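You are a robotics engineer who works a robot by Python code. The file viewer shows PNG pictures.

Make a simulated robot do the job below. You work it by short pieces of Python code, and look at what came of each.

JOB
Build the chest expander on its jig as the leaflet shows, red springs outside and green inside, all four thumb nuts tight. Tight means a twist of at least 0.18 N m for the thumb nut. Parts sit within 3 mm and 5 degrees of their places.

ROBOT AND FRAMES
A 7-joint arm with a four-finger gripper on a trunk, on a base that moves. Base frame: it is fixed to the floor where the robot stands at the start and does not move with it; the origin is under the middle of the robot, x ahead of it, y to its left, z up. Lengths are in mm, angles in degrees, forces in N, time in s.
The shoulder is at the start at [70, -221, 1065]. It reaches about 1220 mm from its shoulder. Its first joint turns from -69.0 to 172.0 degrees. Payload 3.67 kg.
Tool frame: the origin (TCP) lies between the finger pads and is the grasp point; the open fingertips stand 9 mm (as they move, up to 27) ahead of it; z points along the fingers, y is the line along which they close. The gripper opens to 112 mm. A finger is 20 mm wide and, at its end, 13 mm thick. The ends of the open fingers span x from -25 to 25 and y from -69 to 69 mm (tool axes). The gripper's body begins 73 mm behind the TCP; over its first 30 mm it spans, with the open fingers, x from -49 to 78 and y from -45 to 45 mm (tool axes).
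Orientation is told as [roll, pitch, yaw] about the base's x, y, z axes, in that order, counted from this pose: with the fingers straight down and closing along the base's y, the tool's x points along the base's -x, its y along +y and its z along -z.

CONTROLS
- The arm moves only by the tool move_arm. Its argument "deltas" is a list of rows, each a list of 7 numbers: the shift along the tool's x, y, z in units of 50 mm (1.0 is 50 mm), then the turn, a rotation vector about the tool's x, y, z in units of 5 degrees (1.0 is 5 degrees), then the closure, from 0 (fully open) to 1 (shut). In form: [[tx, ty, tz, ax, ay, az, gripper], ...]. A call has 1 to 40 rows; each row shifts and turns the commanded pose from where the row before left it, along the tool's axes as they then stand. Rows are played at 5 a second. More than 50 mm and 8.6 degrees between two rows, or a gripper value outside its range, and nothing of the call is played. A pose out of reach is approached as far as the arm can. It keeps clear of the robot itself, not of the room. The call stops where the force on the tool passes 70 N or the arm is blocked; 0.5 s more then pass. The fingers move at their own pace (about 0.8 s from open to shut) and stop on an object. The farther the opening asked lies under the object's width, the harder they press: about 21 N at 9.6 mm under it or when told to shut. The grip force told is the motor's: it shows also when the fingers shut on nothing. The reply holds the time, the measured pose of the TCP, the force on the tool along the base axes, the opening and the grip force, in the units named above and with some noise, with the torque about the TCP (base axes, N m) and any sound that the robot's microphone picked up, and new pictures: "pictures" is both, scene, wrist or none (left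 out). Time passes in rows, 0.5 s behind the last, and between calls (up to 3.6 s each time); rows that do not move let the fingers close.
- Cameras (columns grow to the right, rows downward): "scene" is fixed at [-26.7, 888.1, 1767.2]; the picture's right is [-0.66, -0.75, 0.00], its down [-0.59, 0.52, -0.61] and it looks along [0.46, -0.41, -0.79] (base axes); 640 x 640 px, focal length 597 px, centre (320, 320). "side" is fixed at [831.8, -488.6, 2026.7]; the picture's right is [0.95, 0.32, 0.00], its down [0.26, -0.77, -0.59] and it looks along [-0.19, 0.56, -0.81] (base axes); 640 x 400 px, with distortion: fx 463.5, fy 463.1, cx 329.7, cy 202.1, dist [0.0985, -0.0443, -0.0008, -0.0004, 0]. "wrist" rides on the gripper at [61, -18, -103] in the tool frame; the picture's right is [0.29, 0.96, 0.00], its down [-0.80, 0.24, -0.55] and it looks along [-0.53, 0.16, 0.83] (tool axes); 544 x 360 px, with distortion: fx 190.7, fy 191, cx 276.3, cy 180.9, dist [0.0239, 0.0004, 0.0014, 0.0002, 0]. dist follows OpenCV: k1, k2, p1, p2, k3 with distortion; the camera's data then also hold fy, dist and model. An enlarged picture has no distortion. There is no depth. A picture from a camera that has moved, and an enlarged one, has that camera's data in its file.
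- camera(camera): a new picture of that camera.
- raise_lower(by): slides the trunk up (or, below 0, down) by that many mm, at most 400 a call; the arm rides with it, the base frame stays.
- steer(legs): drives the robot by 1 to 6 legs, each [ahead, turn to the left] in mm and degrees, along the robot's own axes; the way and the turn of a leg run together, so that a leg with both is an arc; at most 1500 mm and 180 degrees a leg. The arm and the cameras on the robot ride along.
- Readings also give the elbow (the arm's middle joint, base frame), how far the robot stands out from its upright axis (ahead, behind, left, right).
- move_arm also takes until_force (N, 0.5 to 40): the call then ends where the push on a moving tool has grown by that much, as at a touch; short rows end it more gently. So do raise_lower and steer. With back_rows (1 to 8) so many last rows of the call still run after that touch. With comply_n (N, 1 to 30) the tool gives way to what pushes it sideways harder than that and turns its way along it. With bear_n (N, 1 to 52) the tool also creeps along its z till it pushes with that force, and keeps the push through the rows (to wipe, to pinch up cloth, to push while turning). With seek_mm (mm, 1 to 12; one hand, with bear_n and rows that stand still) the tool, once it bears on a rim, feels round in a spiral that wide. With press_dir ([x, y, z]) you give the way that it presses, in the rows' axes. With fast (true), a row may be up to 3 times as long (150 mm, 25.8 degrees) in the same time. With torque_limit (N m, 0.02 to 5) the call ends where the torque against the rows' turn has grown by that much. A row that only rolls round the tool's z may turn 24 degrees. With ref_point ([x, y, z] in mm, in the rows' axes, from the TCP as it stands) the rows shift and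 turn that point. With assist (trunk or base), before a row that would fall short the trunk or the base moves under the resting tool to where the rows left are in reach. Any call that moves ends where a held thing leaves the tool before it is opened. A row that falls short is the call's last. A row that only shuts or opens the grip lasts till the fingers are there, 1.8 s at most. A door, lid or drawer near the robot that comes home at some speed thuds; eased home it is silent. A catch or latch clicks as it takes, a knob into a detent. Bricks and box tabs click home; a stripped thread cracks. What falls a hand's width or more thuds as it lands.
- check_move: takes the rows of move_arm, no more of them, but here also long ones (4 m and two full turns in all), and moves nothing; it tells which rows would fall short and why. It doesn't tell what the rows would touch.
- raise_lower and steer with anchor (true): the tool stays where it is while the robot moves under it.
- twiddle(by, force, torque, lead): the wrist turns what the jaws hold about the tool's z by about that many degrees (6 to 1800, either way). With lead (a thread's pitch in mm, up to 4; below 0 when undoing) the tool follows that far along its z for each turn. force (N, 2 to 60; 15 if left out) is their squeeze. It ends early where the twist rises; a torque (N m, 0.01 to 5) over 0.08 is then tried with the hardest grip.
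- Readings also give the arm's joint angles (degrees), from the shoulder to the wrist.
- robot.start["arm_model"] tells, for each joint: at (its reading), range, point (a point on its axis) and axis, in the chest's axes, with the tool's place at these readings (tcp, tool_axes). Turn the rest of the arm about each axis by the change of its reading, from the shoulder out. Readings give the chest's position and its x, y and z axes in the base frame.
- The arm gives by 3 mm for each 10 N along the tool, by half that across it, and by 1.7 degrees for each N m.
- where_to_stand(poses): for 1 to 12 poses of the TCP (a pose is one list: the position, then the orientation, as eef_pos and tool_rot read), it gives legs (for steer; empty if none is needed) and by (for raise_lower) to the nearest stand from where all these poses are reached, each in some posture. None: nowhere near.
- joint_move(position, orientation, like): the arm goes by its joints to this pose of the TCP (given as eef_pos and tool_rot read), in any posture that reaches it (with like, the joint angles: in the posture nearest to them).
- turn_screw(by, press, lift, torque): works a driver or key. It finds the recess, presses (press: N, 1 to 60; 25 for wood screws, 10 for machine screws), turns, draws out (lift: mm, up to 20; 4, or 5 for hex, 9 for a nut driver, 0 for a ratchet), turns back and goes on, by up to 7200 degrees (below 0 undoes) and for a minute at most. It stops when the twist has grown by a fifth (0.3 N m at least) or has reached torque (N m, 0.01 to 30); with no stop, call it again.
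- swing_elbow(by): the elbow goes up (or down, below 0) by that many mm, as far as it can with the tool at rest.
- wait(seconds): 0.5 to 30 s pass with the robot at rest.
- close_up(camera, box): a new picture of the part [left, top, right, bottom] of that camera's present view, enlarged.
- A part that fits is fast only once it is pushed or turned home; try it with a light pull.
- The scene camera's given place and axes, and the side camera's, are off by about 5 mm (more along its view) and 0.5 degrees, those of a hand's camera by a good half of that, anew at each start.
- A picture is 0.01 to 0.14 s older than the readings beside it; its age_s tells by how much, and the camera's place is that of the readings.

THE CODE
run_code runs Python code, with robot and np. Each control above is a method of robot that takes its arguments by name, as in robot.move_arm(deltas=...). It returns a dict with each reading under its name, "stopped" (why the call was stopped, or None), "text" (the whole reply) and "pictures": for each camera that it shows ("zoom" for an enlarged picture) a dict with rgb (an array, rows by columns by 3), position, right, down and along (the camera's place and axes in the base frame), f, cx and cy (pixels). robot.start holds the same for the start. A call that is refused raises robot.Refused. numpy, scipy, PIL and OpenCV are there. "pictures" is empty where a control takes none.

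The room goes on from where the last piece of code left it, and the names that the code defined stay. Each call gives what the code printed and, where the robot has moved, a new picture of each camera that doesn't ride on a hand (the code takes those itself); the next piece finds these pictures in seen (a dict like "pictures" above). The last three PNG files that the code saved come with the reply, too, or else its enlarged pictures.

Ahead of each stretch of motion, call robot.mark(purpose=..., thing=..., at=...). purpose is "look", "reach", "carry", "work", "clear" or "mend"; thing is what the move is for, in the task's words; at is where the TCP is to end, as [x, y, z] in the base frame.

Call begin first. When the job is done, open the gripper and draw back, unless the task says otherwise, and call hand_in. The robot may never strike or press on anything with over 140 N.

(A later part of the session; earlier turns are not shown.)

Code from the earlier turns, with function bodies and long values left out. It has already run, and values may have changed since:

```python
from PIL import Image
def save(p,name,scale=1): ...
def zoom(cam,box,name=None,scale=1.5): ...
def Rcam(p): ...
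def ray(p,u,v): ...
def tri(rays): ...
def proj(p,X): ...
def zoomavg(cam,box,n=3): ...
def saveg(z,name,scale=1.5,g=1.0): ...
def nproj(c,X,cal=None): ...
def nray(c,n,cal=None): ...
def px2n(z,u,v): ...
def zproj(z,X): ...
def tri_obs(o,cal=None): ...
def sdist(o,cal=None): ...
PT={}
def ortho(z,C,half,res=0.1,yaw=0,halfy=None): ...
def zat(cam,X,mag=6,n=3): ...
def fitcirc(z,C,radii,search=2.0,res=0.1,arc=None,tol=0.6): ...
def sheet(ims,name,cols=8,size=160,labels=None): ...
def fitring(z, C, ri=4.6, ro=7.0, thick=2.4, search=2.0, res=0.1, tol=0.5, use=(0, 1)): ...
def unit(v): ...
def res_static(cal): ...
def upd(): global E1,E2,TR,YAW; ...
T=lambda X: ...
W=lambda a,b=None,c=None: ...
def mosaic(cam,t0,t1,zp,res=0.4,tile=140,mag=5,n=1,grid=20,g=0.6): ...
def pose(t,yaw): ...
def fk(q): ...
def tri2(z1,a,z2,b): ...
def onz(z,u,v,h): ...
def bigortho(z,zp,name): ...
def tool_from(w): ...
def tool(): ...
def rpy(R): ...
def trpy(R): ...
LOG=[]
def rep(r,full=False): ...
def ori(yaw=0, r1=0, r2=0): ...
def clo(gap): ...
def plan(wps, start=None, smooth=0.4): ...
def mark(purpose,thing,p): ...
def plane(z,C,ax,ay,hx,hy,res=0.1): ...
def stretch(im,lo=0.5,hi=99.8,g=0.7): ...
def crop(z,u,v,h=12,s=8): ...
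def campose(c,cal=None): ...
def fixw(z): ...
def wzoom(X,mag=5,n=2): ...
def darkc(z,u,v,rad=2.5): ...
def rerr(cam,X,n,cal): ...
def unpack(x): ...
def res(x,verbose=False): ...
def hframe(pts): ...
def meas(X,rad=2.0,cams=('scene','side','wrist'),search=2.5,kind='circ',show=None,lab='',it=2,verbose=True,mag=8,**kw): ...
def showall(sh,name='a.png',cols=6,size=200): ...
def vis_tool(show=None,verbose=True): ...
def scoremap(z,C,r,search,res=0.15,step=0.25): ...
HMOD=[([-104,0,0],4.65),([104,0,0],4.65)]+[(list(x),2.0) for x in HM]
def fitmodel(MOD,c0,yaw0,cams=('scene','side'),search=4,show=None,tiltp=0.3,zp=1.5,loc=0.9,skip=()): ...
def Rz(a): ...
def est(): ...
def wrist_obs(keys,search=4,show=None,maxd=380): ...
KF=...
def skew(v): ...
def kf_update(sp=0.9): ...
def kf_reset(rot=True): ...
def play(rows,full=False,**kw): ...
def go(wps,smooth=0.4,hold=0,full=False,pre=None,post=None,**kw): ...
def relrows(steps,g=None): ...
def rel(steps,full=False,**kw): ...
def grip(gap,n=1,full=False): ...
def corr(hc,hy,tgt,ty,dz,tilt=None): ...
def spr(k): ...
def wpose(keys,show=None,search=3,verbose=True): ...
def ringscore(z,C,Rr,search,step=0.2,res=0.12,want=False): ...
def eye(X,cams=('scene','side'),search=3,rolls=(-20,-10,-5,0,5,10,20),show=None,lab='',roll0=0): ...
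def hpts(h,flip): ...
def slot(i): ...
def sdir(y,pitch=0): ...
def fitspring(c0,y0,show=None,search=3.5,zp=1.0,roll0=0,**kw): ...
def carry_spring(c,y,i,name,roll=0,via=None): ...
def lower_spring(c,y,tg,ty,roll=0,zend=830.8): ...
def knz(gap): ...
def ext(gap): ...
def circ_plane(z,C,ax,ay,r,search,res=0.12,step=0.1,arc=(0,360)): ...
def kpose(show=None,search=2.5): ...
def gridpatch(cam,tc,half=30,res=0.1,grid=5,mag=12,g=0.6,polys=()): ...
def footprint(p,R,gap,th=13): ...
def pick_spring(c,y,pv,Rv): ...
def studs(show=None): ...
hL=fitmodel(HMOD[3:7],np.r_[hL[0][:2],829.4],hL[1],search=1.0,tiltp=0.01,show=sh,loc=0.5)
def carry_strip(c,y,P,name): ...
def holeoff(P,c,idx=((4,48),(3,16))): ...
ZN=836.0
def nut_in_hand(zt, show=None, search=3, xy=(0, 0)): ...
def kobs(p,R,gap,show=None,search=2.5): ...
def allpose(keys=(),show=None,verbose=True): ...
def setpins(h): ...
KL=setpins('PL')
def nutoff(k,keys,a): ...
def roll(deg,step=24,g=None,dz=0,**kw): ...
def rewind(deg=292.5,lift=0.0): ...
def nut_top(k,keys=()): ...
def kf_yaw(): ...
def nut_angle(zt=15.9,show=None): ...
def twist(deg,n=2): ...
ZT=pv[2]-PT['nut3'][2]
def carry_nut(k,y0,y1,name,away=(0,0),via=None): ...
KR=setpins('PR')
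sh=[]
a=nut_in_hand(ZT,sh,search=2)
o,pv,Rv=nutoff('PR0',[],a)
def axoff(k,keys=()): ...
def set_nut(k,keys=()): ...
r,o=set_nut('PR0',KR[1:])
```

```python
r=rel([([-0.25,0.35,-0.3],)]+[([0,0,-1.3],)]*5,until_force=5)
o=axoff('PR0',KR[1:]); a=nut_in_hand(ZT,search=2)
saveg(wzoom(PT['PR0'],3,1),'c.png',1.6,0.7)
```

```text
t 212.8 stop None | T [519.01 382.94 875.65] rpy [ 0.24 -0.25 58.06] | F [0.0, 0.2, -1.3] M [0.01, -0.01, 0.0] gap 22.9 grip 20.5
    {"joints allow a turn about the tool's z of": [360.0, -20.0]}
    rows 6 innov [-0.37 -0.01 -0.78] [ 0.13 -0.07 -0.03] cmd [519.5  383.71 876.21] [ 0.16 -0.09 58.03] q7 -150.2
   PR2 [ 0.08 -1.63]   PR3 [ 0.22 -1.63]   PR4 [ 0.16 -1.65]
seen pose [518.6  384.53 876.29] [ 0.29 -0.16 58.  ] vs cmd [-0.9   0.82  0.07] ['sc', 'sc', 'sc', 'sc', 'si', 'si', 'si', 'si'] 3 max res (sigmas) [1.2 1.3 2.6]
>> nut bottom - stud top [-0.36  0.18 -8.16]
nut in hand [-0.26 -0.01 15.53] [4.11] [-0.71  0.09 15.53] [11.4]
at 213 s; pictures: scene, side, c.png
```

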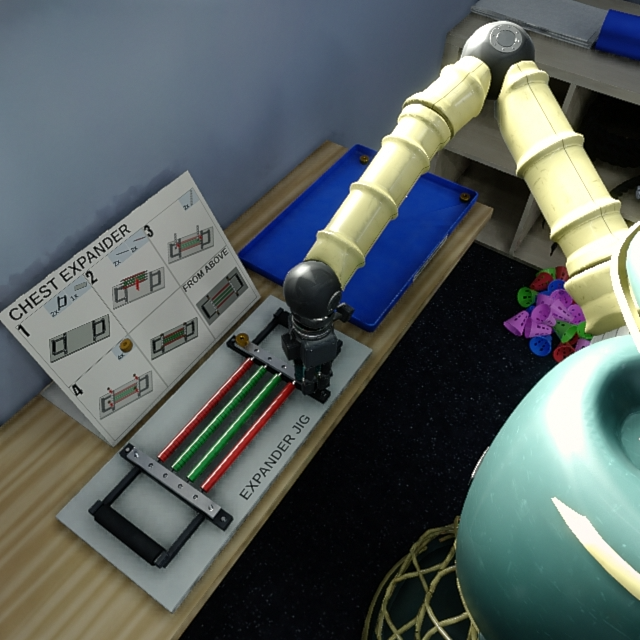

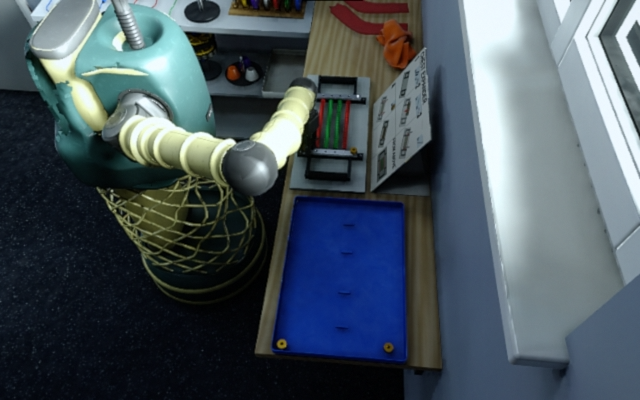

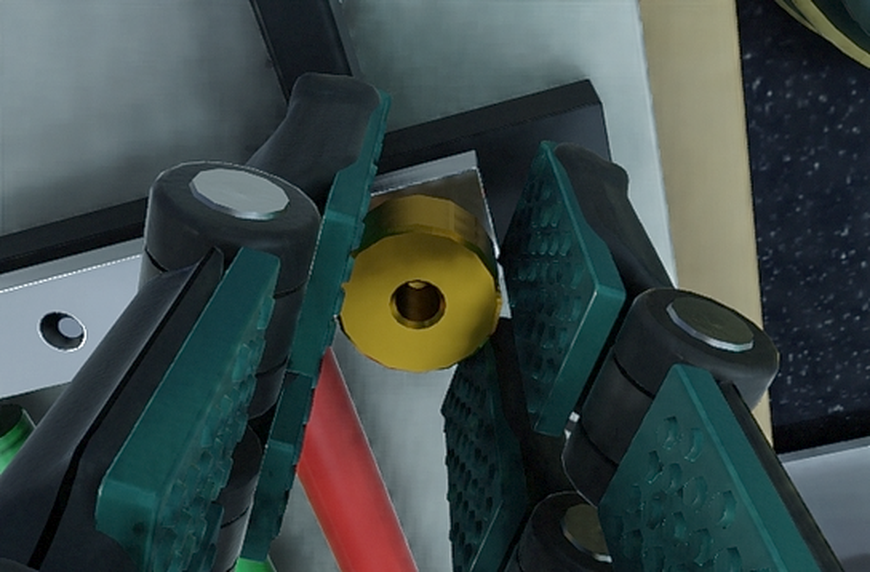

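```python
def regrip(deg=292.5,lift=0.6):
    rows=[[0,0,0,0,0,0,clo(31)]]+roll(-deg,g=clo(31),dz=-lift)+[[0,0,0,0,0,0,clo(31)],[0,0,0,0,0,0,1.0]]
    return play(rows)
def run_down(k,n=3,deg=292.5):
    zs=[nut_top(k)]
    for i in range(n):
        if i: regrip(deg)
        r=play(roll(deg),bear_n=2.5,torque_limit=0.16); zs.append(nut_top(k))
        if r['stopped']: kf_reset(True); break
        if zs[-2]-zs[-1]<0.3: print('no advance'); break
    print(np.round(zs,2)); return r,zs
mark('work','second thumb nut',KF['p']-[0,0,3])
r,zs=run_down('PR0')
saveg(wzoom(PT['PR0'],3,1),'c.png',1.6,0.7)
```

```text
nut in hand [-0.26 -0.01 15.53] [4.11] [-0.74  0.1  15.53] [11.38]
seen pose [518.82 384.47 876.28] [ 0.2  -0.21 57.99] vs cmd [-0.68  0.76  0.07] ['sc', 'sc', 'sc', 'sc', 'si', 'si', 'si', 'si'] 0 max res (sigmas) [1.  1.3 2.9]
>> nut top z 860.77 zt 15.51 axis off [-0.12 -0.02]
t 217.2 stop None | T [519.66 384.   875.23] rpy [ -0.03  -0.23 125.65] | F [-2.5, 1.9, 4.5] M [0.08, 0.11, 0.05] gap 22.9 grip 20.7
    {"joints allow a turn about the tool's z of": [80.0, -310.0]}
    rows 13 innov [-0.4  -0.14 -1.09] [ 0.01 -0.05  0.11] cmd [519.41 383.68 875.12] [ -0.02  -0.18 125.54] q7 116.1
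nut in hand [-0.41 -0.01 15.53] [4.1] [-0.63  0.17 15.53] [11.39]
seen pose [518.64 384.29 875.15] [ -0.09  -0.17 125.61] vs cmd [-0.76  0.61  0.04] ['sc', 'sc', 'si', 'si', 'si', 'si', 'si'] 0 max res (sigmas) [3.3 6.2 9.8]
>> nut top z 859.92 zt 15.24 axis off [-0.29 -0.23]
t 222.1 stop None | T [520.41 383.69 873.64] rpy [ 0.33 -0.03 58.46] | F [-1.4, -0.2, -0.4] M [0.01, -0.01, 0.06] gap 22.9 grip 20.5
    {'mean force': [-0.48, -0.17, 0.06], "joints allow a turn about the tool's z of": [360.0, -20.0]}
    rows 16 innov [ 0.82  0.26 -1.5 ] [0.02 0.17 0.46] cmd [519.51 383.72 874.96] [ 0.17 -0.08 58.07] q7 -150.5
t 226.4 stop None | T [519.02 383.96 873.96] rpy [ -0.05  -0.26 125.41] | F [-2.4, 2.1, -0.5] M [0.05, 0.01, 0.02] gap 22.9 grip 20.7
    {"joints allow a turn about the tool's z of": [80.0, -310.0]}
    rows 13 innov [-0.34 -0.07 -1.78] [ 0.11 -0.   -0.19] cmd [519.46 383.72 873.18] [ -0.01  -0.2  125.56] q7 119.0
nut in hand [-0.9   0.13 15.53] [4.13] [-1.18  0.27 15.54] [11.43]
seen pose [518.85 384.05 873.33] [ -0.07  -0.23 125.37] vs cmd [-0.61  0.33  0.15] ['sc', 'sc', 'si', 'si', 'si', 'si', 'si'] 0 max res (sigmas) [3.8 7.5 9.3]
>> nut top z 859.03 zt 14.3 axis off [-0.1  -0.46]
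t 230.4 stop None | T [520.33 383.29 872.07] rpy [ 0.09 -0.04 58.56] | F [-1.5, -0.3, -0.3] M [0.01, 0.0, 0.04] gap 22.9 grip 20.9
    {'mean force': [-0.63, 0.31, -0.04], "joints allow a turn about the tool's z of": [360.0, -20.0]}
    rows 16 innov [ 0.89 -0.32 -0.95] [-0.1  -0.04  0.44] cmd [519.58 383.67 873.31] [ 0.17 -0.08 58.08] q7 -150.3
t 234.8 stop None | T [520.   384.6  870.65] rpy [ -0.09  -0.45 125.62] | F [-0.3, 1.6, -0.6] M [0.12, -0.09, -0.03] gap 22.2 grip 20.8
    {"joints allow a turn about the tool's z of": [80.0, -310.0]}
    rows 13 innov [ 0.01  0.43 -2.03] [0.21 0.11 0.1 ] cmd [519.57 383.74 871.28] [ -0.01  -0.21 125.59] q7 120.1
nut in hand [-1.64  0.34 15.54] [4.17] [-1.99  0.34 15.55] [11.55]
seen pose [519.27 384.15 871.17] [ -0.06  -0.43 125.64] vs cmd [-0.29  0.42 -0.11] ['sc', 'sc', 'si', 'si', 'si', 'si', 'si'] 0 max res (sigmas) [ 2.8  7.9 10.9]
>> nut top z 858.26 zt 12.91 axis off [ 0.27 -0.29]
[860.77 859.92 859.03 858.26]
at 235 s; pictures: scene, side, c.png
```

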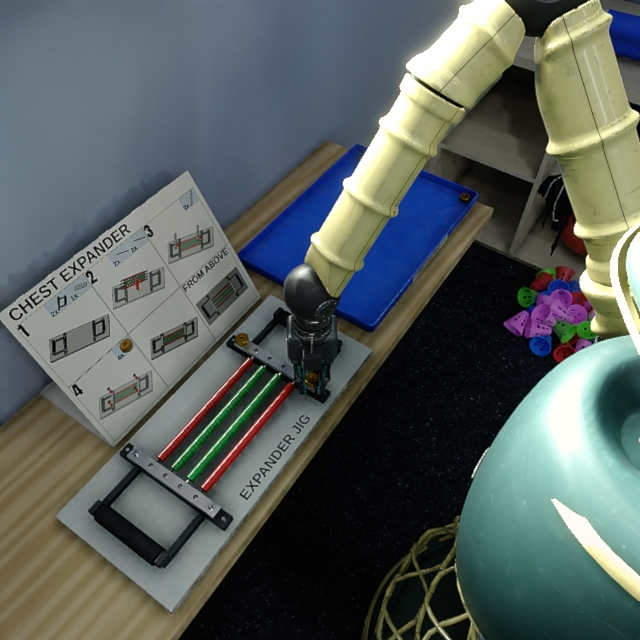

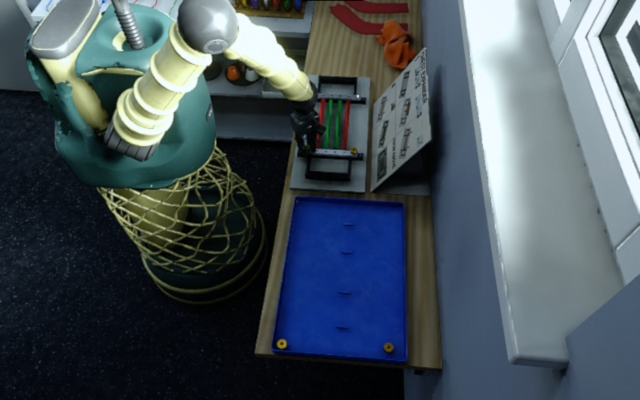

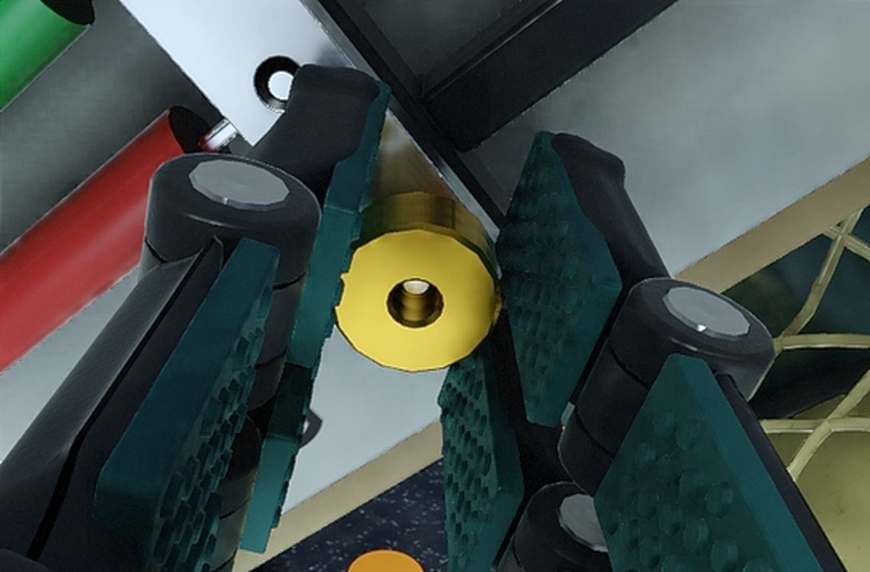

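```python
print(LOG[-1][0]['joint angles'],T(LOG[-1][0]['elbow']))
def seat(k,ztop,lift):
    rem=(ztop-857.65)*360; fast=max(20,20*int((rem-55)/20)); slow=min(138,6*int((290-fast)/6))
    regrip(292.5,lift)
    r=play(roll(fast,20,dz=fast/360+0.2)+roll(slow,6,dz=slow/360),torque_limit=0.13)
    if r['stopped']: kf_reset(True)
    z=nut_top(k); print('yaw',trpy(est()[1])[2],nut_angle()); return r,z
r,z=seat('PR0',zs[-1],2.8)
if r['stopped'] and z<858.0:
    r=twist(10,3)
Image.new('RGB',(8,8)).save('a.png')
```

```text
[145.8, 9.4, 32.4, 129.9, 132.0, 33.5, 120.1] [ 377.71  131.43 1478.5 ]
t 238.8 stop None | T [521.28 384.72 873.45] rpy [ 0.34  0.15 58.46] | F [0.1, -0.1, -0.1] M [0.0, 0.05, 0.03] gap 22.7 grip 20.4
    {'mean force': [-0.22, -0.21, 0.05], "joints allow a turn about the tool's z of": [360.0, -20.0]}
    rows 16 innov [ 1.24  1.36 -0.8 ] [-0.07  0.2   0.31] cmd [519.75 383.93 873.67] [ 0.2  -0.08 58.1 ] q7 -150.4
t 242.8 stop stopped in row 17: the torque grew by the amount asked; the commanded pose is now the measured one | T [518.76 384.35 872.62] rpy [  -0.25   -0.19 -151.85] | F [-0.5, 0.6, -0.1] M [-0.02, -0.02, -0.1] gap 22.7 grip 20.8
    {"joints allow a turn about the tool's z of": [160.0, -230.0], 'stopped in row 17': 'the torque grew by the amount asked; the commanded pose is now the measured one'}
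    rows 29 innov [-0.45 -0.26  0.18] [0.01 0.12 1.09] cmd [519.65 383.89 873.06] [  -0.22   -0.05 -152.83] q7 52.1
nut in hand [-0.55  0.01 15.53] [4.1] [-1.21  0.2  15.53] [11.23]
seen pose [519.44 384.52 872.57] [  -0.27   -0.15 -151.86] vs cmd [ 0.14  0.84 -0.49] ['sc', 'sc', 'sc', 'sc', 'si', 'si', 'si', 'si'] 0 max res (sigmas) [0.9 0.9 0.9]
>> nut top z 857.61 zt 14.96 axis off [ 0.42 -0.02]
yaw -151.80457343222997 (np.float64(8.25), np.float64(11.62), np.float32(0.65))
yaw -160.98 twist 0.25 F [2.0, -1.7, 1.4] gap 22.7 nut phase in hand (np.float64(7.25), np.float64(11.7), np.float32(0.58)) None []
at 244 s; pictures: scene, side, a.png
```

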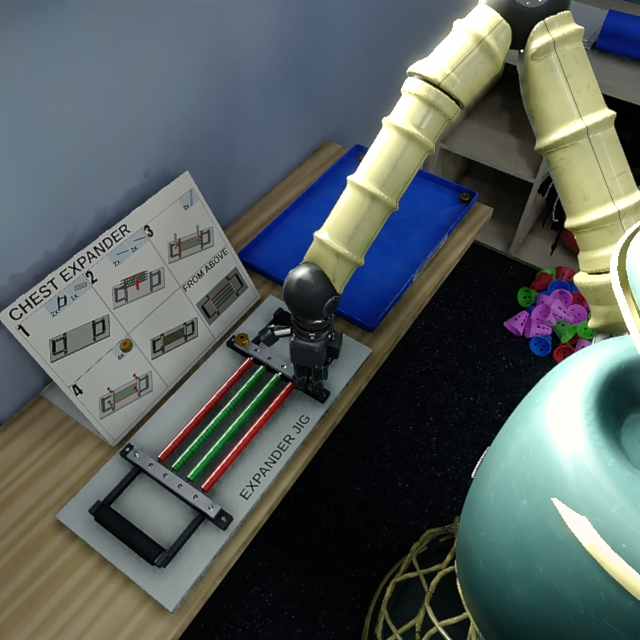

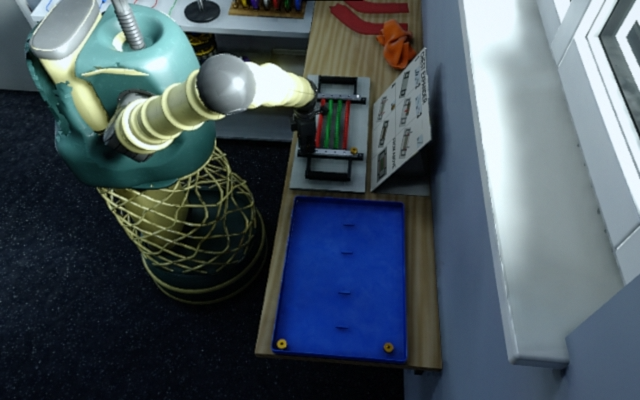

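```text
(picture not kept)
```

```python
r=twist(18,5)
Image.new('RGB',(8,8)).save('a.png')
```

```text
yaw -179.02 twist 0.21 F [-0.4, 0.7, 1.0] gap 22.7 nut phase in hand (np.float64(18.75), np.float64(11.66), np.float32(0.66)) None []
at 245 s; pictures: scene, side, a.png
```

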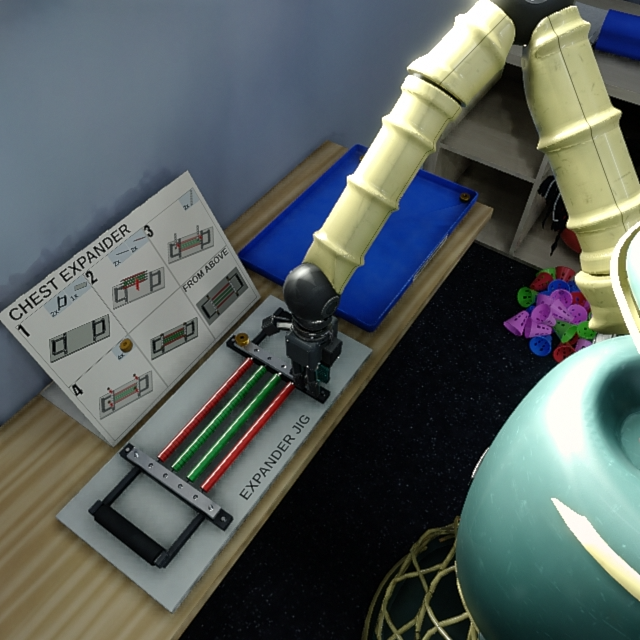

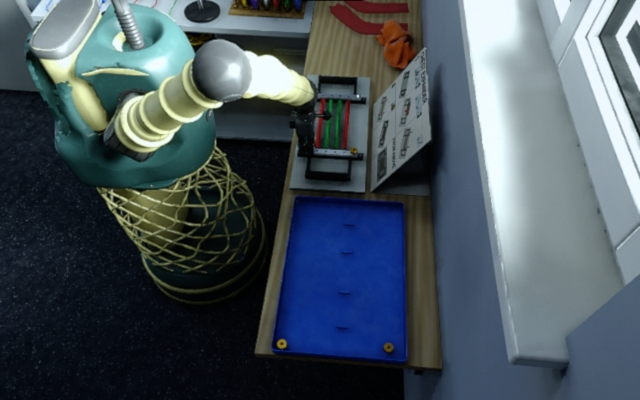

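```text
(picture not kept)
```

```python
mark('clear','second thumb nut',KF['p']+[0,0,30])
r=grip(31.5); kf_reset(True)
p,R=KF['p'].copy(),KF['R'].copy()
n4=PT['nut4']; g=n4+W(15,16,ext(31.5))
mark('reach','third thumb nut',g)
wps=[(p+[0,0,25],R,90,None),(W(545,50,900),ori(-180),230,None),(g+[0,0,36]+20*E2,ori(-180),230,None),(g+[0,0,24],ori(-180),100,None),(g+[0,0,11],ori(-180),50,None)]
rows,path,end=plan(wps,(p,R)); print(len(rows),robot.check_move(deltas=rows)['text'])
r=go(wps); print(r['joint angles'],T(r['elbow']))
sh=[]; pv,Rv=allpose([],sh); print(T(pv-g))
n2=meas(PT['PR0']+[0,0,6],4.05,cams=('scene','side'),search=1.5,show=sh,lab='nut on PR0')
showall(sh,'b.png',cols=7,size=180)
```

```text
t 245.7 stop None | T [519.55 384.3  871.89] rpy [  -0.26   -0.07 -179.69] | F [0.9, -0.3, -0.1] M [0.02, -0.01, 0.0] gap 31.0 grip 0.0
    {'mean force': [-0.11, 0.3, 0.27], "joints allow a turn about the tool's z of": [130.0, -260.0]}
    rows 1 innov [ 0.47 -0.14 -0.52] [ 0.06 -0.22  0.03] cmd [519.54 383.61 872.8 ] [  -0.2    -0.15 -179.79] q7 77.1
20 every row is in reach
t 251.1 stop None | T [ 543.08 -260.63  858.47] rpy [   0.32   -0.34 -179.62] | F [-0.1, -0.3, -0.1] M [0.0, 0.03, -0.03] gap 31.0 grip 0.0
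    {"joints allow a turn about the tool's z of": [200.0, -170.0]}
    rows 20 innov [2.85 1.99 0.45] [-0.21  0.32  0.36] cmd [ 543.24 -261.24  858.43] [   0.06   -0.15 -179.77] q7 -5.6
[165.3, 48.0, -23.5, 105.4, 130.7, 47.9, -5.6] [ 177.98 -196.38 1386.3 ]
seen pose [ 543.34 -260.78  858.81] [   0.17   -0.32 -179.72] vs cmd [0.1  0.46 0.38] ['sc', 'sc', 'sc', 'sc', 'si', 'si', 'si', 'si'] 0 max res (sigmas) [1.  1.  1.5]
[ 2.78  1.5  11.92]
nut on PR0 [519.44 384.59 857.82] res [0. 0.]
at 251 s; pictures: scene, side, b.png
```

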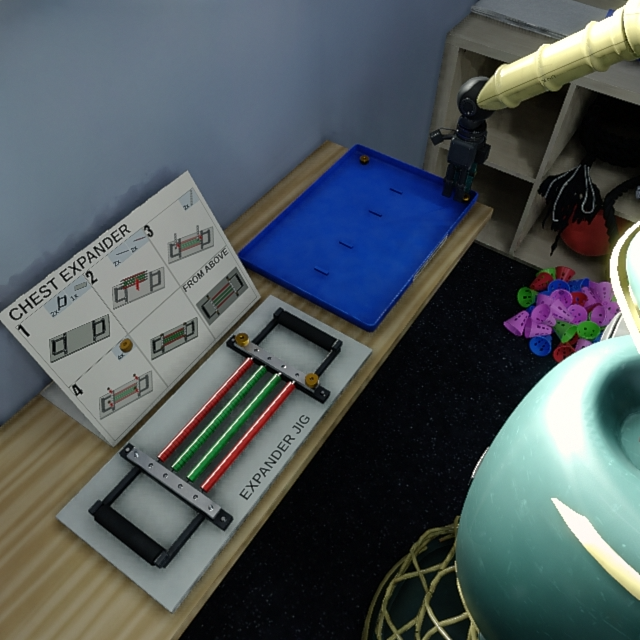

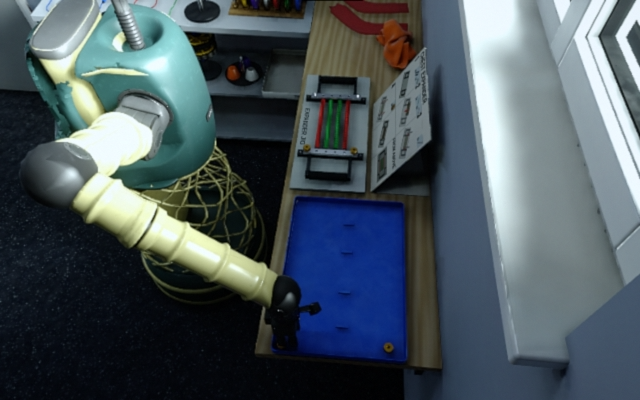

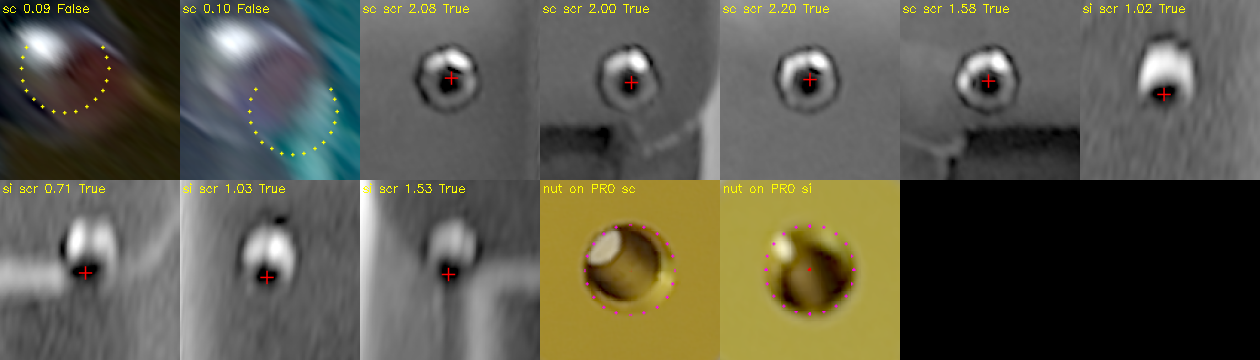

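```python
mark('work','third thumb nut, out of the corner',g+W(8,16,0))
d=T(g-pv)
r=rel([([d[0]*0.7,d[1]*0.7,-4],),([d[0]*0.3,d[1]*0.3,-4],),([0,0,d[2]+8+1.2],),([0,0,-1.0],),([0,0,-0.8],)],until_force=3)
v=np.array([8,16,0.])
r=rel([(v*f_,) for f_ in (0.08,0.17,0.25,0.25,0.17,0.08)],bear_n=3.5)
Image.fromarray(np.hstack([gridpatch(cam,[535,-265,819.8],half=40,res=0.14,mag=8) for cam in ('scene','side')])).save('a.png')
saveg(wzoom(n4+W(v),2.5,1),'c.png',1.6,0.7)
```

```text
t 252.7 stop stopped in row 5: the force on the tool changed by as much as was asked; the commanded pose now lies on the row's line, as far along as the tool got | T [ 539.71 -261.99  847.42] rpy [   0.13   -0.26 -179.6 ] | F [0.2, 0.7, 0.4] M [0.02, 0.02, -0.01] gap 31.0 grip 0.1
    {"joints allow a turn about the tool's z of": [200.0, -170.0], 'stopped in row 5': "the force on the tool changed by as much as was asked; the commanded pose now lies on the row's line, as far along as the tool got"}
    rows 5 innov [-0.39 -0.08  1.85] [-0.05  0.14  0.15] cmd [ 540.34 -262.77  848.15] [   0.07   -0.19 -179.76] q7 -5.5
t 254.2 stop None | T [ 547.53 -248.35  848.05] rpy [   0.42   -0.29 -179.68] | F [0.0, -0.8, 3.3] M [-0.13, 0.05, 0.0] gap 31.0 grip 1.0
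    {"joints allow a turn about the tool's z of": [200.0, -170.0]}
    rows 6 innov [-0.79 -1.83 -0.07] [-0.34  0.05  0.1 ] cmd [ 548.12 -247.28  848.07] [   0.12   -0.21 -179.77] q7 -3.7
at 254 s; pictures: scene, side, a.png, c.png
```

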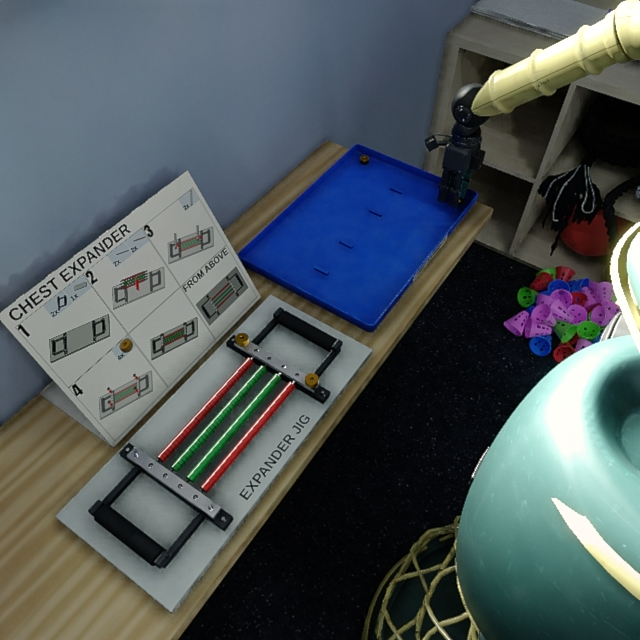

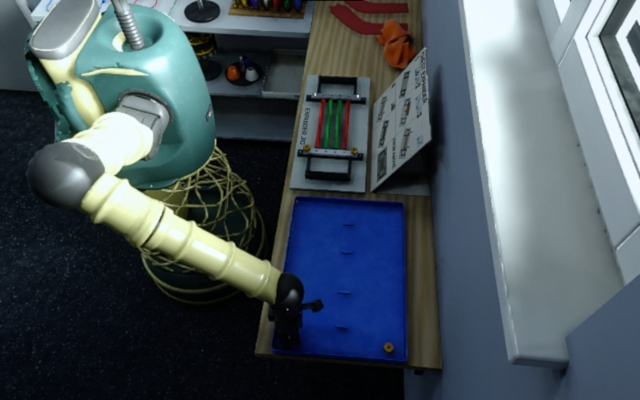

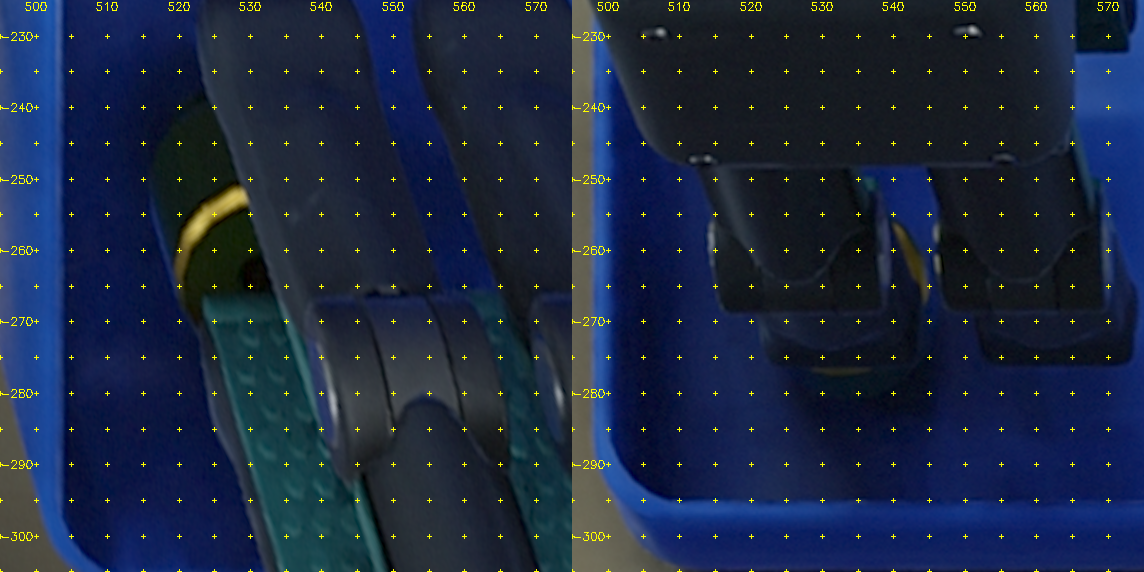

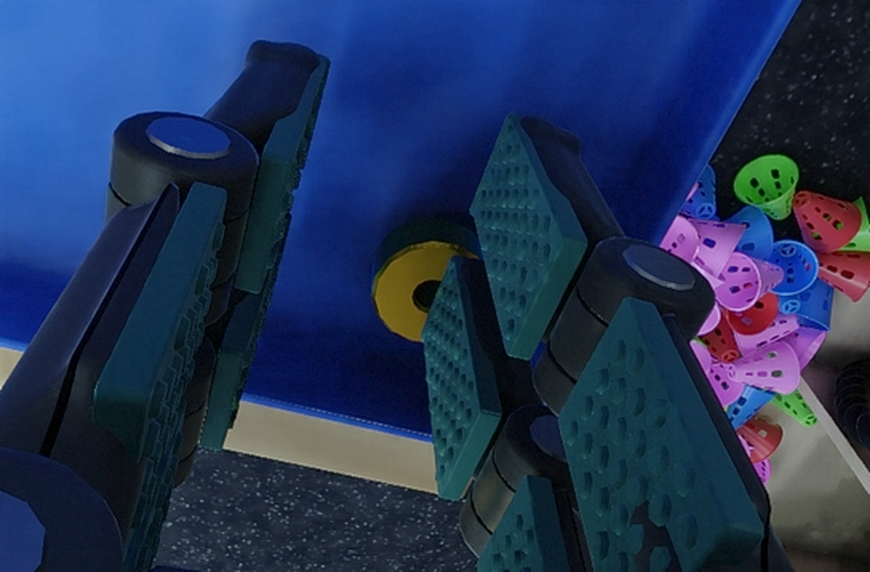

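```python
n4=W(532.3,-264.3,819.8)
mark('reach','third thumb nut',np.r_[n4[:2],ZN])
d=T(n4-KF['p'])
r=rel([([0,0,4],),([d[0]*0.5,d[1]*0.5,1.5],),([d[0]*0.5,d[1]*0.5,-1],)])
def pick_nut(n):
    global ZT
    sh=[]; pv,Rv=allpose(); a=nut_in_hand(pv[2]-n[2],sh,3,xy=((n-pv)@Rv)[:2])
    d=T(Rv@np.array([a[0]+0.25,a[1],0])); dz=ZN+0.3-pv[2]; print(d,dz); assert abs(a[1])<3
    r=rel([([d[0]*0.9,d[1]*0.9,dz*0.2],),([0,0,dz*0.3],),([0,0,dz*0.3],),([0,0,dz*0.2],)],until_force=3); assert not r['stopped']
    pv,Rv=allpose(); ZT=pv[2]-n[2]; a=nut_in_hand(ZT,sh)
    d=T(Rv@np.array([a[0]+0.25,a[1],0]))*0.6
    r=rel([([d[0],d[1],0],None,1.0),([0,0,0],)]) if np.hypot(*d[:2])>0.3 else grip(0)
    pv,Rv=allpose(); ZT=pv[2]-n[2]; a=nut_in_hand(ZT,sh); showall(sh,cols=6,size=200); return a
a=pick_nut(n4)
```

```text
t 255.1 stop None | T [ 531.63 -264.81  850.96] rpy [   0.09   -0.22 -179.61] | F [-0.5, 1.0, 0.4] M [0.0, -0.03, 0.0] gap 31.0 grip 0.1
    {"joints allow a turn about the tool's z of": [200.0, -170.0]}
    rows 3 innov [-0.09 -0.78 -1.54] [ 0.07 -0.05  0.08] cmd [ 532.29 -264.48  851.79] [   0.11   -0.19 -179.76] q7 -5.6
seen pose [ 532.27 -264.91  851.51] [   0.03   -0.15 -179.64] vs cmd [-0.02 -0.43 -0.28] ['sc', 'sc', 'sc', 'sc', 'si', 'si', 'si', 'si'] 0 max res (sigmas) [0.5 0.7 2.3]
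nut in hand [-0.02 -0.32 31.71] [4.11] [-0.02 -0.35 31.71] [11.59]
[ 0.23  0.32 -0.  ] -15.208400349719568
t 256.4 stop None | T [ 533.08 -262.87  835.53] rpy [   0.16   -0.17 -179.76] | F [0.0, -0.3, 0.1] M [0.0, -0.04, 0.0] gap 31.0 grip 0.1
    {"joints allow a turn about the tool's z of": [200.0, -170.0]}
    rows 4 innov [ 0.05  0.39 -0.61] [-0.02 -0.06  0.  ] cmd [ 532.51 -264.11  836.37] [   0.11   -0.18 -179.76] q7 -4.8
seen pose [ 533.38 -263.81  836.  ] [   0.11   -0.16 -179.74] vs cmd [ 0.86  0.31 -0.36] ['sc', 'sc', 'sc', 'sc', 'si', 'si', 'si', 'si'] 0 max res (sigmas) [0.9 1.1 1.1]
nut in hand [-1.18  0.69 16.21] [4.12] [-1.21  0.69 16.21] [11.62]
t 257.6 stop None | T [ 531.78 -263.87  835.82] rpy [   0.11   -0.27 -179.62] | F [0.2, -0.4, 0.2] M [-0.02, 0.0, 0.0] gap 23.0 grip 20.6
    {"joints allow a turn about the tool's z of": [200.0, -170.0]}
    rows 2 innov [ 0.71  0.19 -0.76] [ 0.   -0.    0.07] cmd [ 532.1  -264.5   836.16] [   0.11   -0.18 -179.75] q7 -4.9
seen pose [ 532.65 -264.13  835.92] [   0.07   -0.17 -179.66] vs cmd [ 0.55  0.37 -0.24] ['sc', 'sc', 'sc', 'sc', 'si', 'si', 'si', 'si'] 0 max res (sigmas) [0.7 0.7 0.8]
nut in hand [-0.33  0.02 16.12] [4.12] [-0.49  0.15 16.12] [11.46]
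at 258 s; pictures: scene, side, a.png
```

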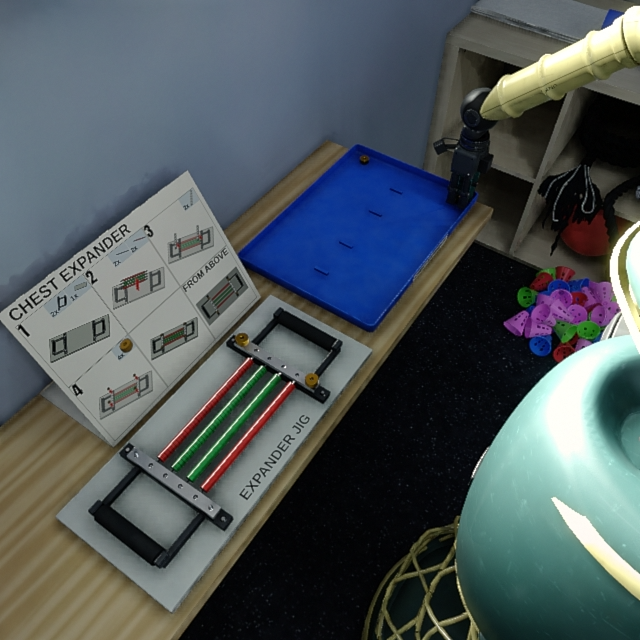

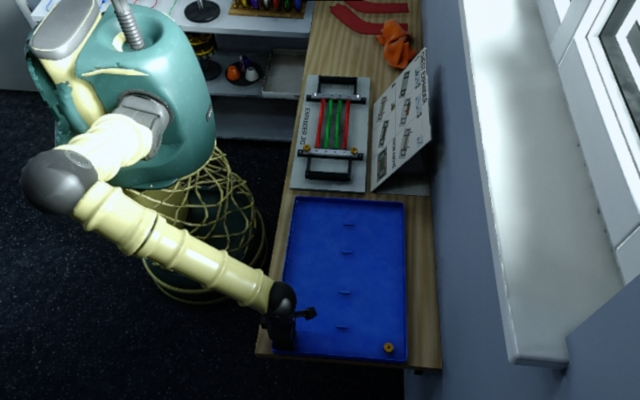

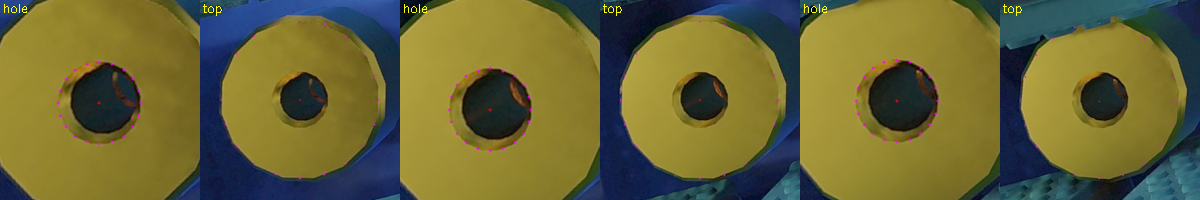

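```python
def left_studs(show=None):
    global hL,KL
    hL=fitmodel(HMOD[3:7],np.r_[hL[0][:2],829.37],hL[1],cams=('scene',),search=1.2,tiltp=0.01,zp=0.02,show=show,loc=0.5)
    P=hpts(hL,True)
    for i in range(6): PT[f'PL{i}']=P[i]
    KL=[f'PL{i}' for i in range(1,5)]; print(T(P[[0,5]]))
sh=[]; left_studs(sh)
r=carry_nut('PL0',-180,65,'third thumb nut',away=(1,1),via=(560,150)); print(r['joint angles'],T(r['elbow']))
a=nut_in_hand(ZT,sh,search=2); allpose(KL,sh); o=axoff('PL0',KL[1:]); o=axoff('PL0')
showall(sh,cols=7,size=180); saveg(wzoom(PT['PL0'],2.5,1),'c.png',1.6,0.7)
```

```text
part at [599.4  664.44 829.37] tilt [ 0. -0.] yaw 180.25 seen [4] med res 0.02
[[519.4  664.09 851.77]
 [679.4  664.79 851.77]]
37 every row is in reach
t 266.0 stop None | T [521.31 665.24 892.58] rpy [-0.01 -0.07 64.99] | F [-0.4, 0.5, -0.4] M [-0.03, 0.01, -0.01] gap 23.0 grip 20.7
    {"joints allow a turn about the tool's z of": [150.0, -20.0]}
    rows 37 innov [0.93 0.97 1.9 ] [ 0.01 -0.07 -0.03] cmd [519.96 664.23 891.29] [ 0.02 -0.06 64.97] q7 -150.0
[119.7, 0.1, 68.7, 107.5, 114.9, 63.3, -150.0] [ 522.38  227.47 1315.6 ]
nut in hand [-0.33  0.   16.12] [4.11] [-0.85  0.24 16.12] [11.3]
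   PL2 [2.45 0.45]   PL3 [2.65 0.39]   PL4 [3.   0.47]
seen pose [519.42 665.49 891.44] [-0.03 -0.01 64.9 ] vs cmd [-0.54  1.26  0.15] ['sc', 'sc', 'sc', 'sc', 'si', 'si'] 3 max res (sigmas) [1.1 1.2 2.9]
   PL2 [2.45 0.45]   PL3 [2.65 0.39]   PL4 [3.   0.47]
seen pose [519.42 665.49 891.44] [-0.03 -0.01 64.9 ] vs cmd [-0.54  1.26  0.15] ['sc', 'sc', 'sc', 'sc', 'si', 'si'] 3 max res (sigmas) [1.1 1.2 2.9]
>> nut bottom - stud top [0.07 1.48 6.35]
seen pose [519.39 665.5  891.45] [-0.02 -0.   64.89] vs cmd [-0.57  1.27  0.17] ['sc', 'sc', 'sc', 'sc', 'si', 'si'] 0 max res (sigmas) [1.1 1.1 2.7]
>> nut bottom - stud top [0.03 1.49 6.37]
at 266 s; pictures: scene, side, a.png, c.png
```

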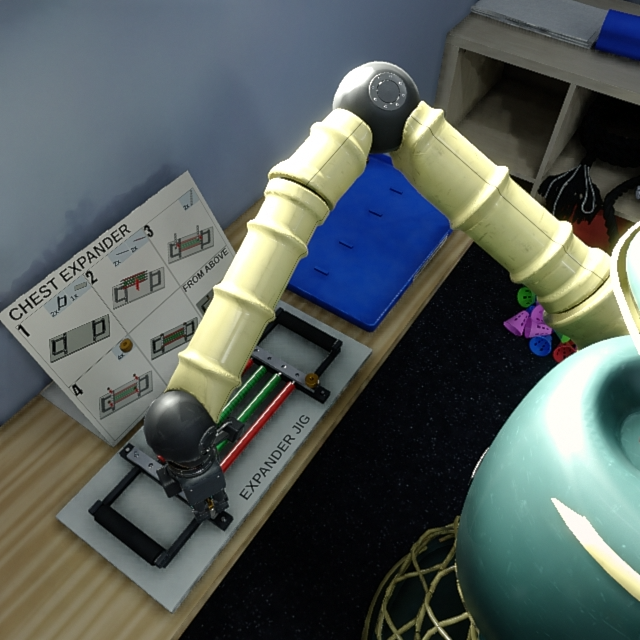

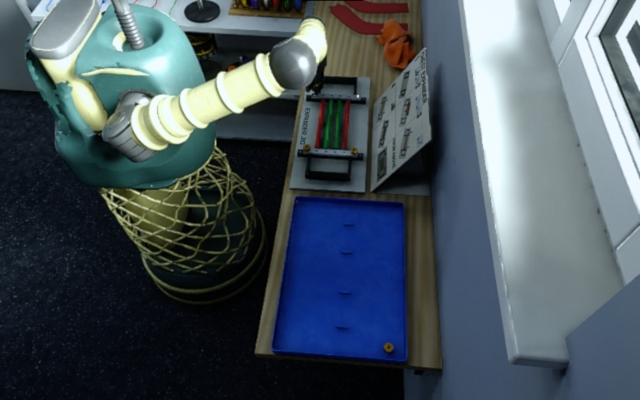

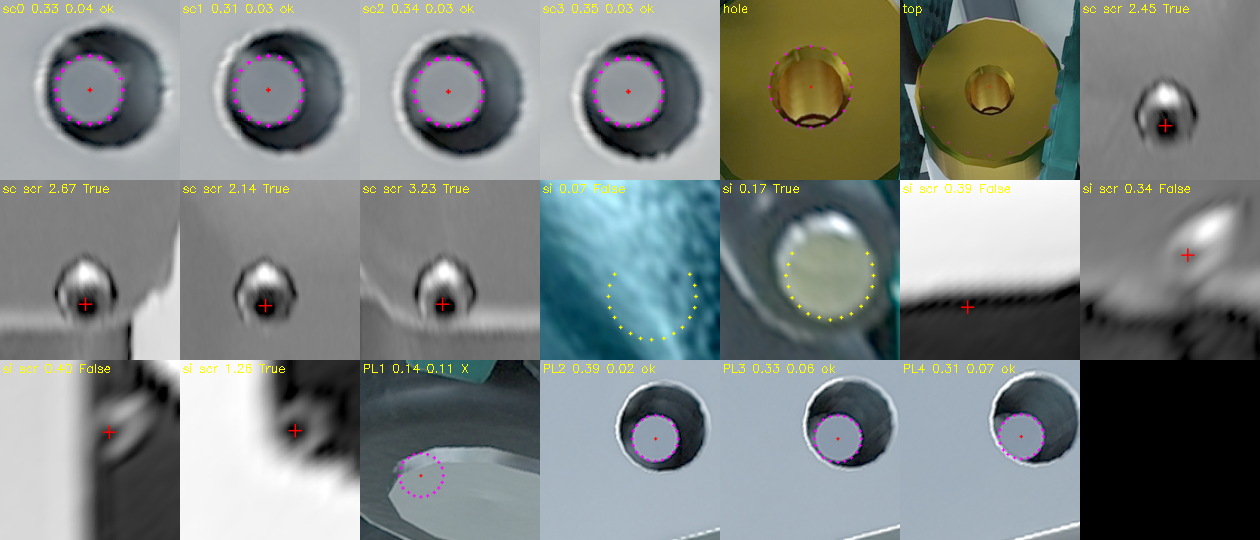

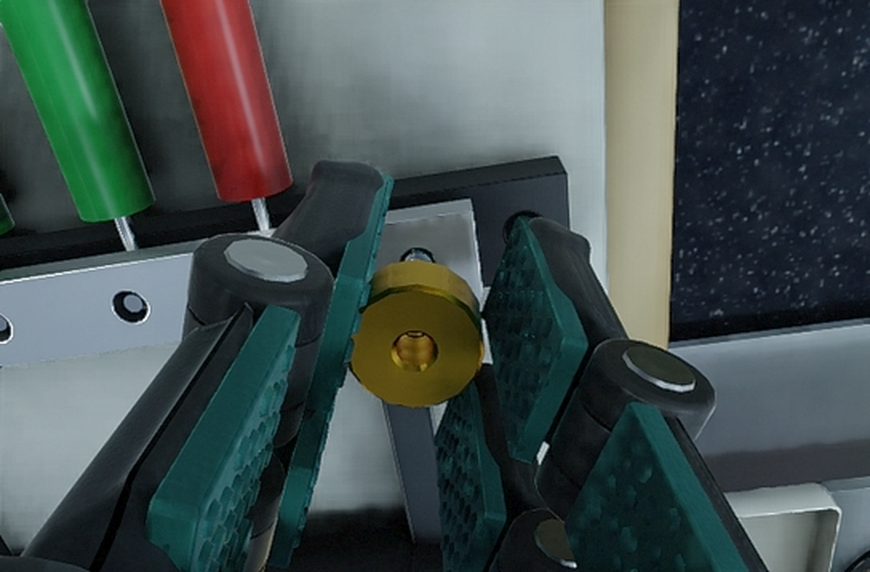

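```python
print(robot.check_move(deltas=roll(292.5))['text'])
def set_nut(k,keys=()):
    o=axoff(k,keys)
    rel([([-o[0]*0.85,-o[1]*0.85,-(o[2]-1.2)],)])
    o=axoff(k,keys); assert np.hypot(*o[:2])<1.3
    n=o[2]+8.2
    r=rel([([-o[0]*0.6,-o[1]*0.6,-1.3],)]+[([0,0,-(n-1.3)/6],)]*6,until_force=6)
    return r,axoff(k,keys)
r,o=set_nut('PL0',KL[1:])
print(robot.check_move(deltas=roll(292.5))['text'])
saveg(wzoom(PT['PL0'],3,1),'c.png',1.6,0.7)
```

```text
every row is in reach
   PL2 [2.45 0.45]   PL3 [2.65 0.39]   PL4 [3.   0.47]
seen pose [519.42 665.49 891.44] [-0.03 -0.01 64.9 ] vs cmd [-0.54  1.26  0.15] ['sc', 'sc', 'sc', 'sc', 'si', 'si'] 3 max res (sigmas) [1.1 1.2 2.9]
>> nut bottom - stud top [0.08 1.48 6.35]
t 266.5 stop None | T [520.8  663.79 885.16] rpy [ 0.07 -0.04 64.88] | F [0.3, -0.2, -0.6] M [-0.02, 0.03, -0.01] gap 23.0 grip 21.1
    {"joints allow a turn about the tool's z of": [150.0, -20.0]}
    rows 1 innov [ 0.43  1.1  -0.85] [-0.05 -0.01 -0.1 ] cmd [520.09 663.16 885.77] [ 0.01 -0.04 64.96] q7 -149.7
   PL2 [ 0.97 -0.55]   PL3 [ 0.69 -0.59]   PL4 [ 0.7 -0.6]
seen pose [519.5  664.13 885.83] [ 0.03 -0.02 64.87] vs cmd [-0.59  0.96  0.05] ['sc', 'sc', 'sc', 'sc', 'si', 'si', 'si', 'si'] 3 max res (sigmas) [ 3.3  3.7 22.7]
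>> nut bottom - stud top [0.13 0.14 0.74]
t 268.2 stop None | T [520.29 664.02 878.16] rpy [-0.03 -0.06 65.  ] | F [-0.1, 0.0, -0.2] M [-0.02, 0.04, -0.01] gap 23.0 grip 20.6
    {"joints allow a turn about the tool's z of": [150.0, -20.0]}
    rows 7 innov [0.36 0.87 1.24] [-0.04 -0.06 -0.03] cmd [520.12 663.22 877.19] [ 0.01 -0.06 64.95] q7 -149.5
   PL2 [1.17 0.62]   PL3 [1.34 0.7 ]   PL4 [1.66 0.85]
seen pose [519.61 663.85 877.55] [ 0.03  0.01 64.9 ] vs cmd [-0.52  0.63  0.37] ['sc', 'sc', 'sc', 'sc', 'si', 'si'] 3 max res (sigmas) [1.  1.1 2.9]
>> nut bottom - stud top [ 0.23 -0.15 -7.54]
every row is in reach
at 268 s; pictures: scene, side, c.png
```

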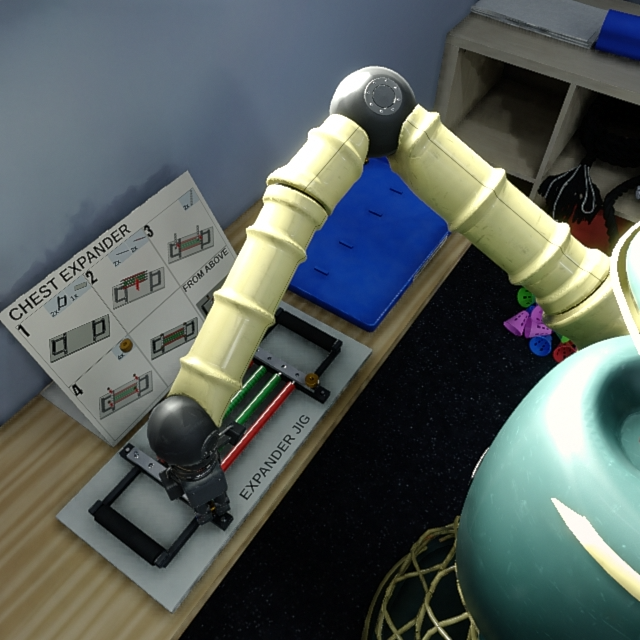

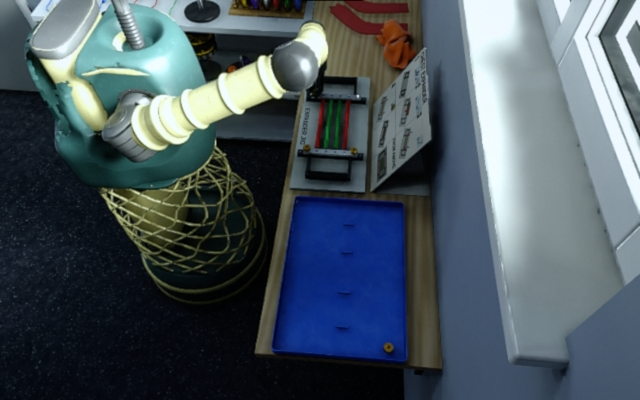

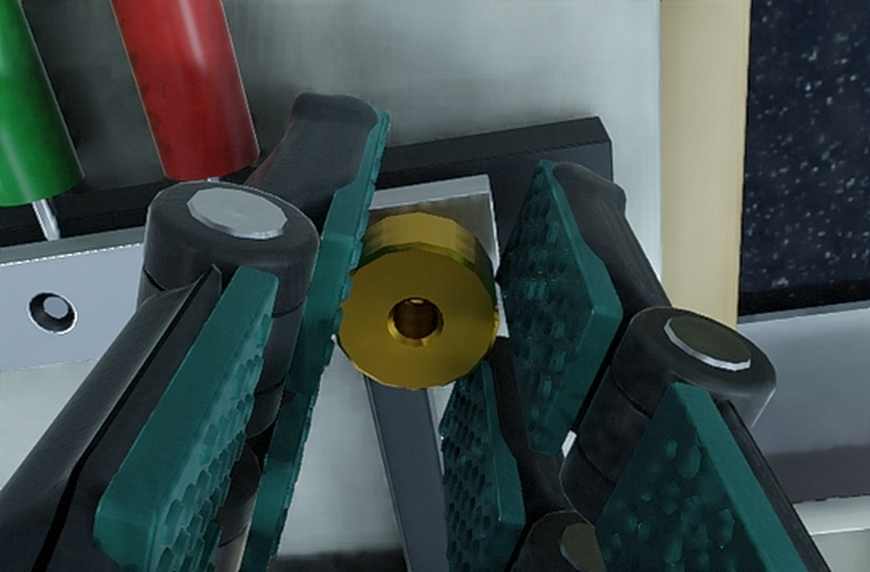

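```python
mark('work','third thumb nut',KF['p']-[0,0,3.5])
z0=nut_top('PL0',KL[1:])
r=play([[0,0,0.8/50,0,0,0,1.0]]+roll(292.5),bear_n=3,torque_limit=0.16); print(r['joint angles'],T(r['elbow']))
z1=nut_top('PL0',KL)
saveg(wzoom(PT['PL0'],3,1),'c.png',1.6,0.7)
```

```text
nut in hand [-0.34  0.01 16.12] [4.11] [-0.84  0.19 16.12] [11.34]
   PL2 [1.17 0.62]   PL3 [1.34 0.7 ]   PL4 [1.66 0.84]
seen pose [519.61 663.85 877.55] [ 0.03  0.01 64.9 ] vs cmd [-0.52  0.63  0.37] ['sc', 'sc', 'sc', 'sc', 'si', 'si'] 3 max res (sigmas) [1.  1.1 2.9]
>> nut top z 861.61 zt 15.94 axis off [ 0.19 -0.24]
t 272.8 stop None | T [520.63 663.17 875.79] rpy [ -0.04  -0.1  132.29] | F [-1.4, 0.8, 4.0] M [-0.08, -0.06, 0.02] gap 23.0 grip 20.6
    {"joints allow a turn about the tool's z of": [0.0, -320.0]}
    rows 14 innov [ 0.04 -0.37 -0.89] [ 0.1  -0.01 -0.23] cmd [520.17 663.16 875.5 ] [ -0.05  -0.03 132.44] q7 117.6
[142.4, -15.1, 47.9, 107.9, 150.5, 39.6, 117.6] [ 388.04  358.49 1447.5 ]
nut in hand [-0.29 -0.03 16.12] [4.12] [-1.09 -0.02 16.12] [11.21]
   PL2 [ 1.25 -0.62]   PL3 [ 1.3  -0.58]
seen pose [519.33 663.69 875.52] [ -0.16  -0.06 132.27] vs cmd [-0.84  0.52  0.02] ['sc', 'sc', 'si', 'si', 'si', 'si', 'si', 'si'] 2 max res (sigmas) [2.2 3.1 4.2]
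>> nut top z 859.47 zt 16.05 axis off [-0.05 -0.35]
at 273 s; pictures: scene, side, c.png
```

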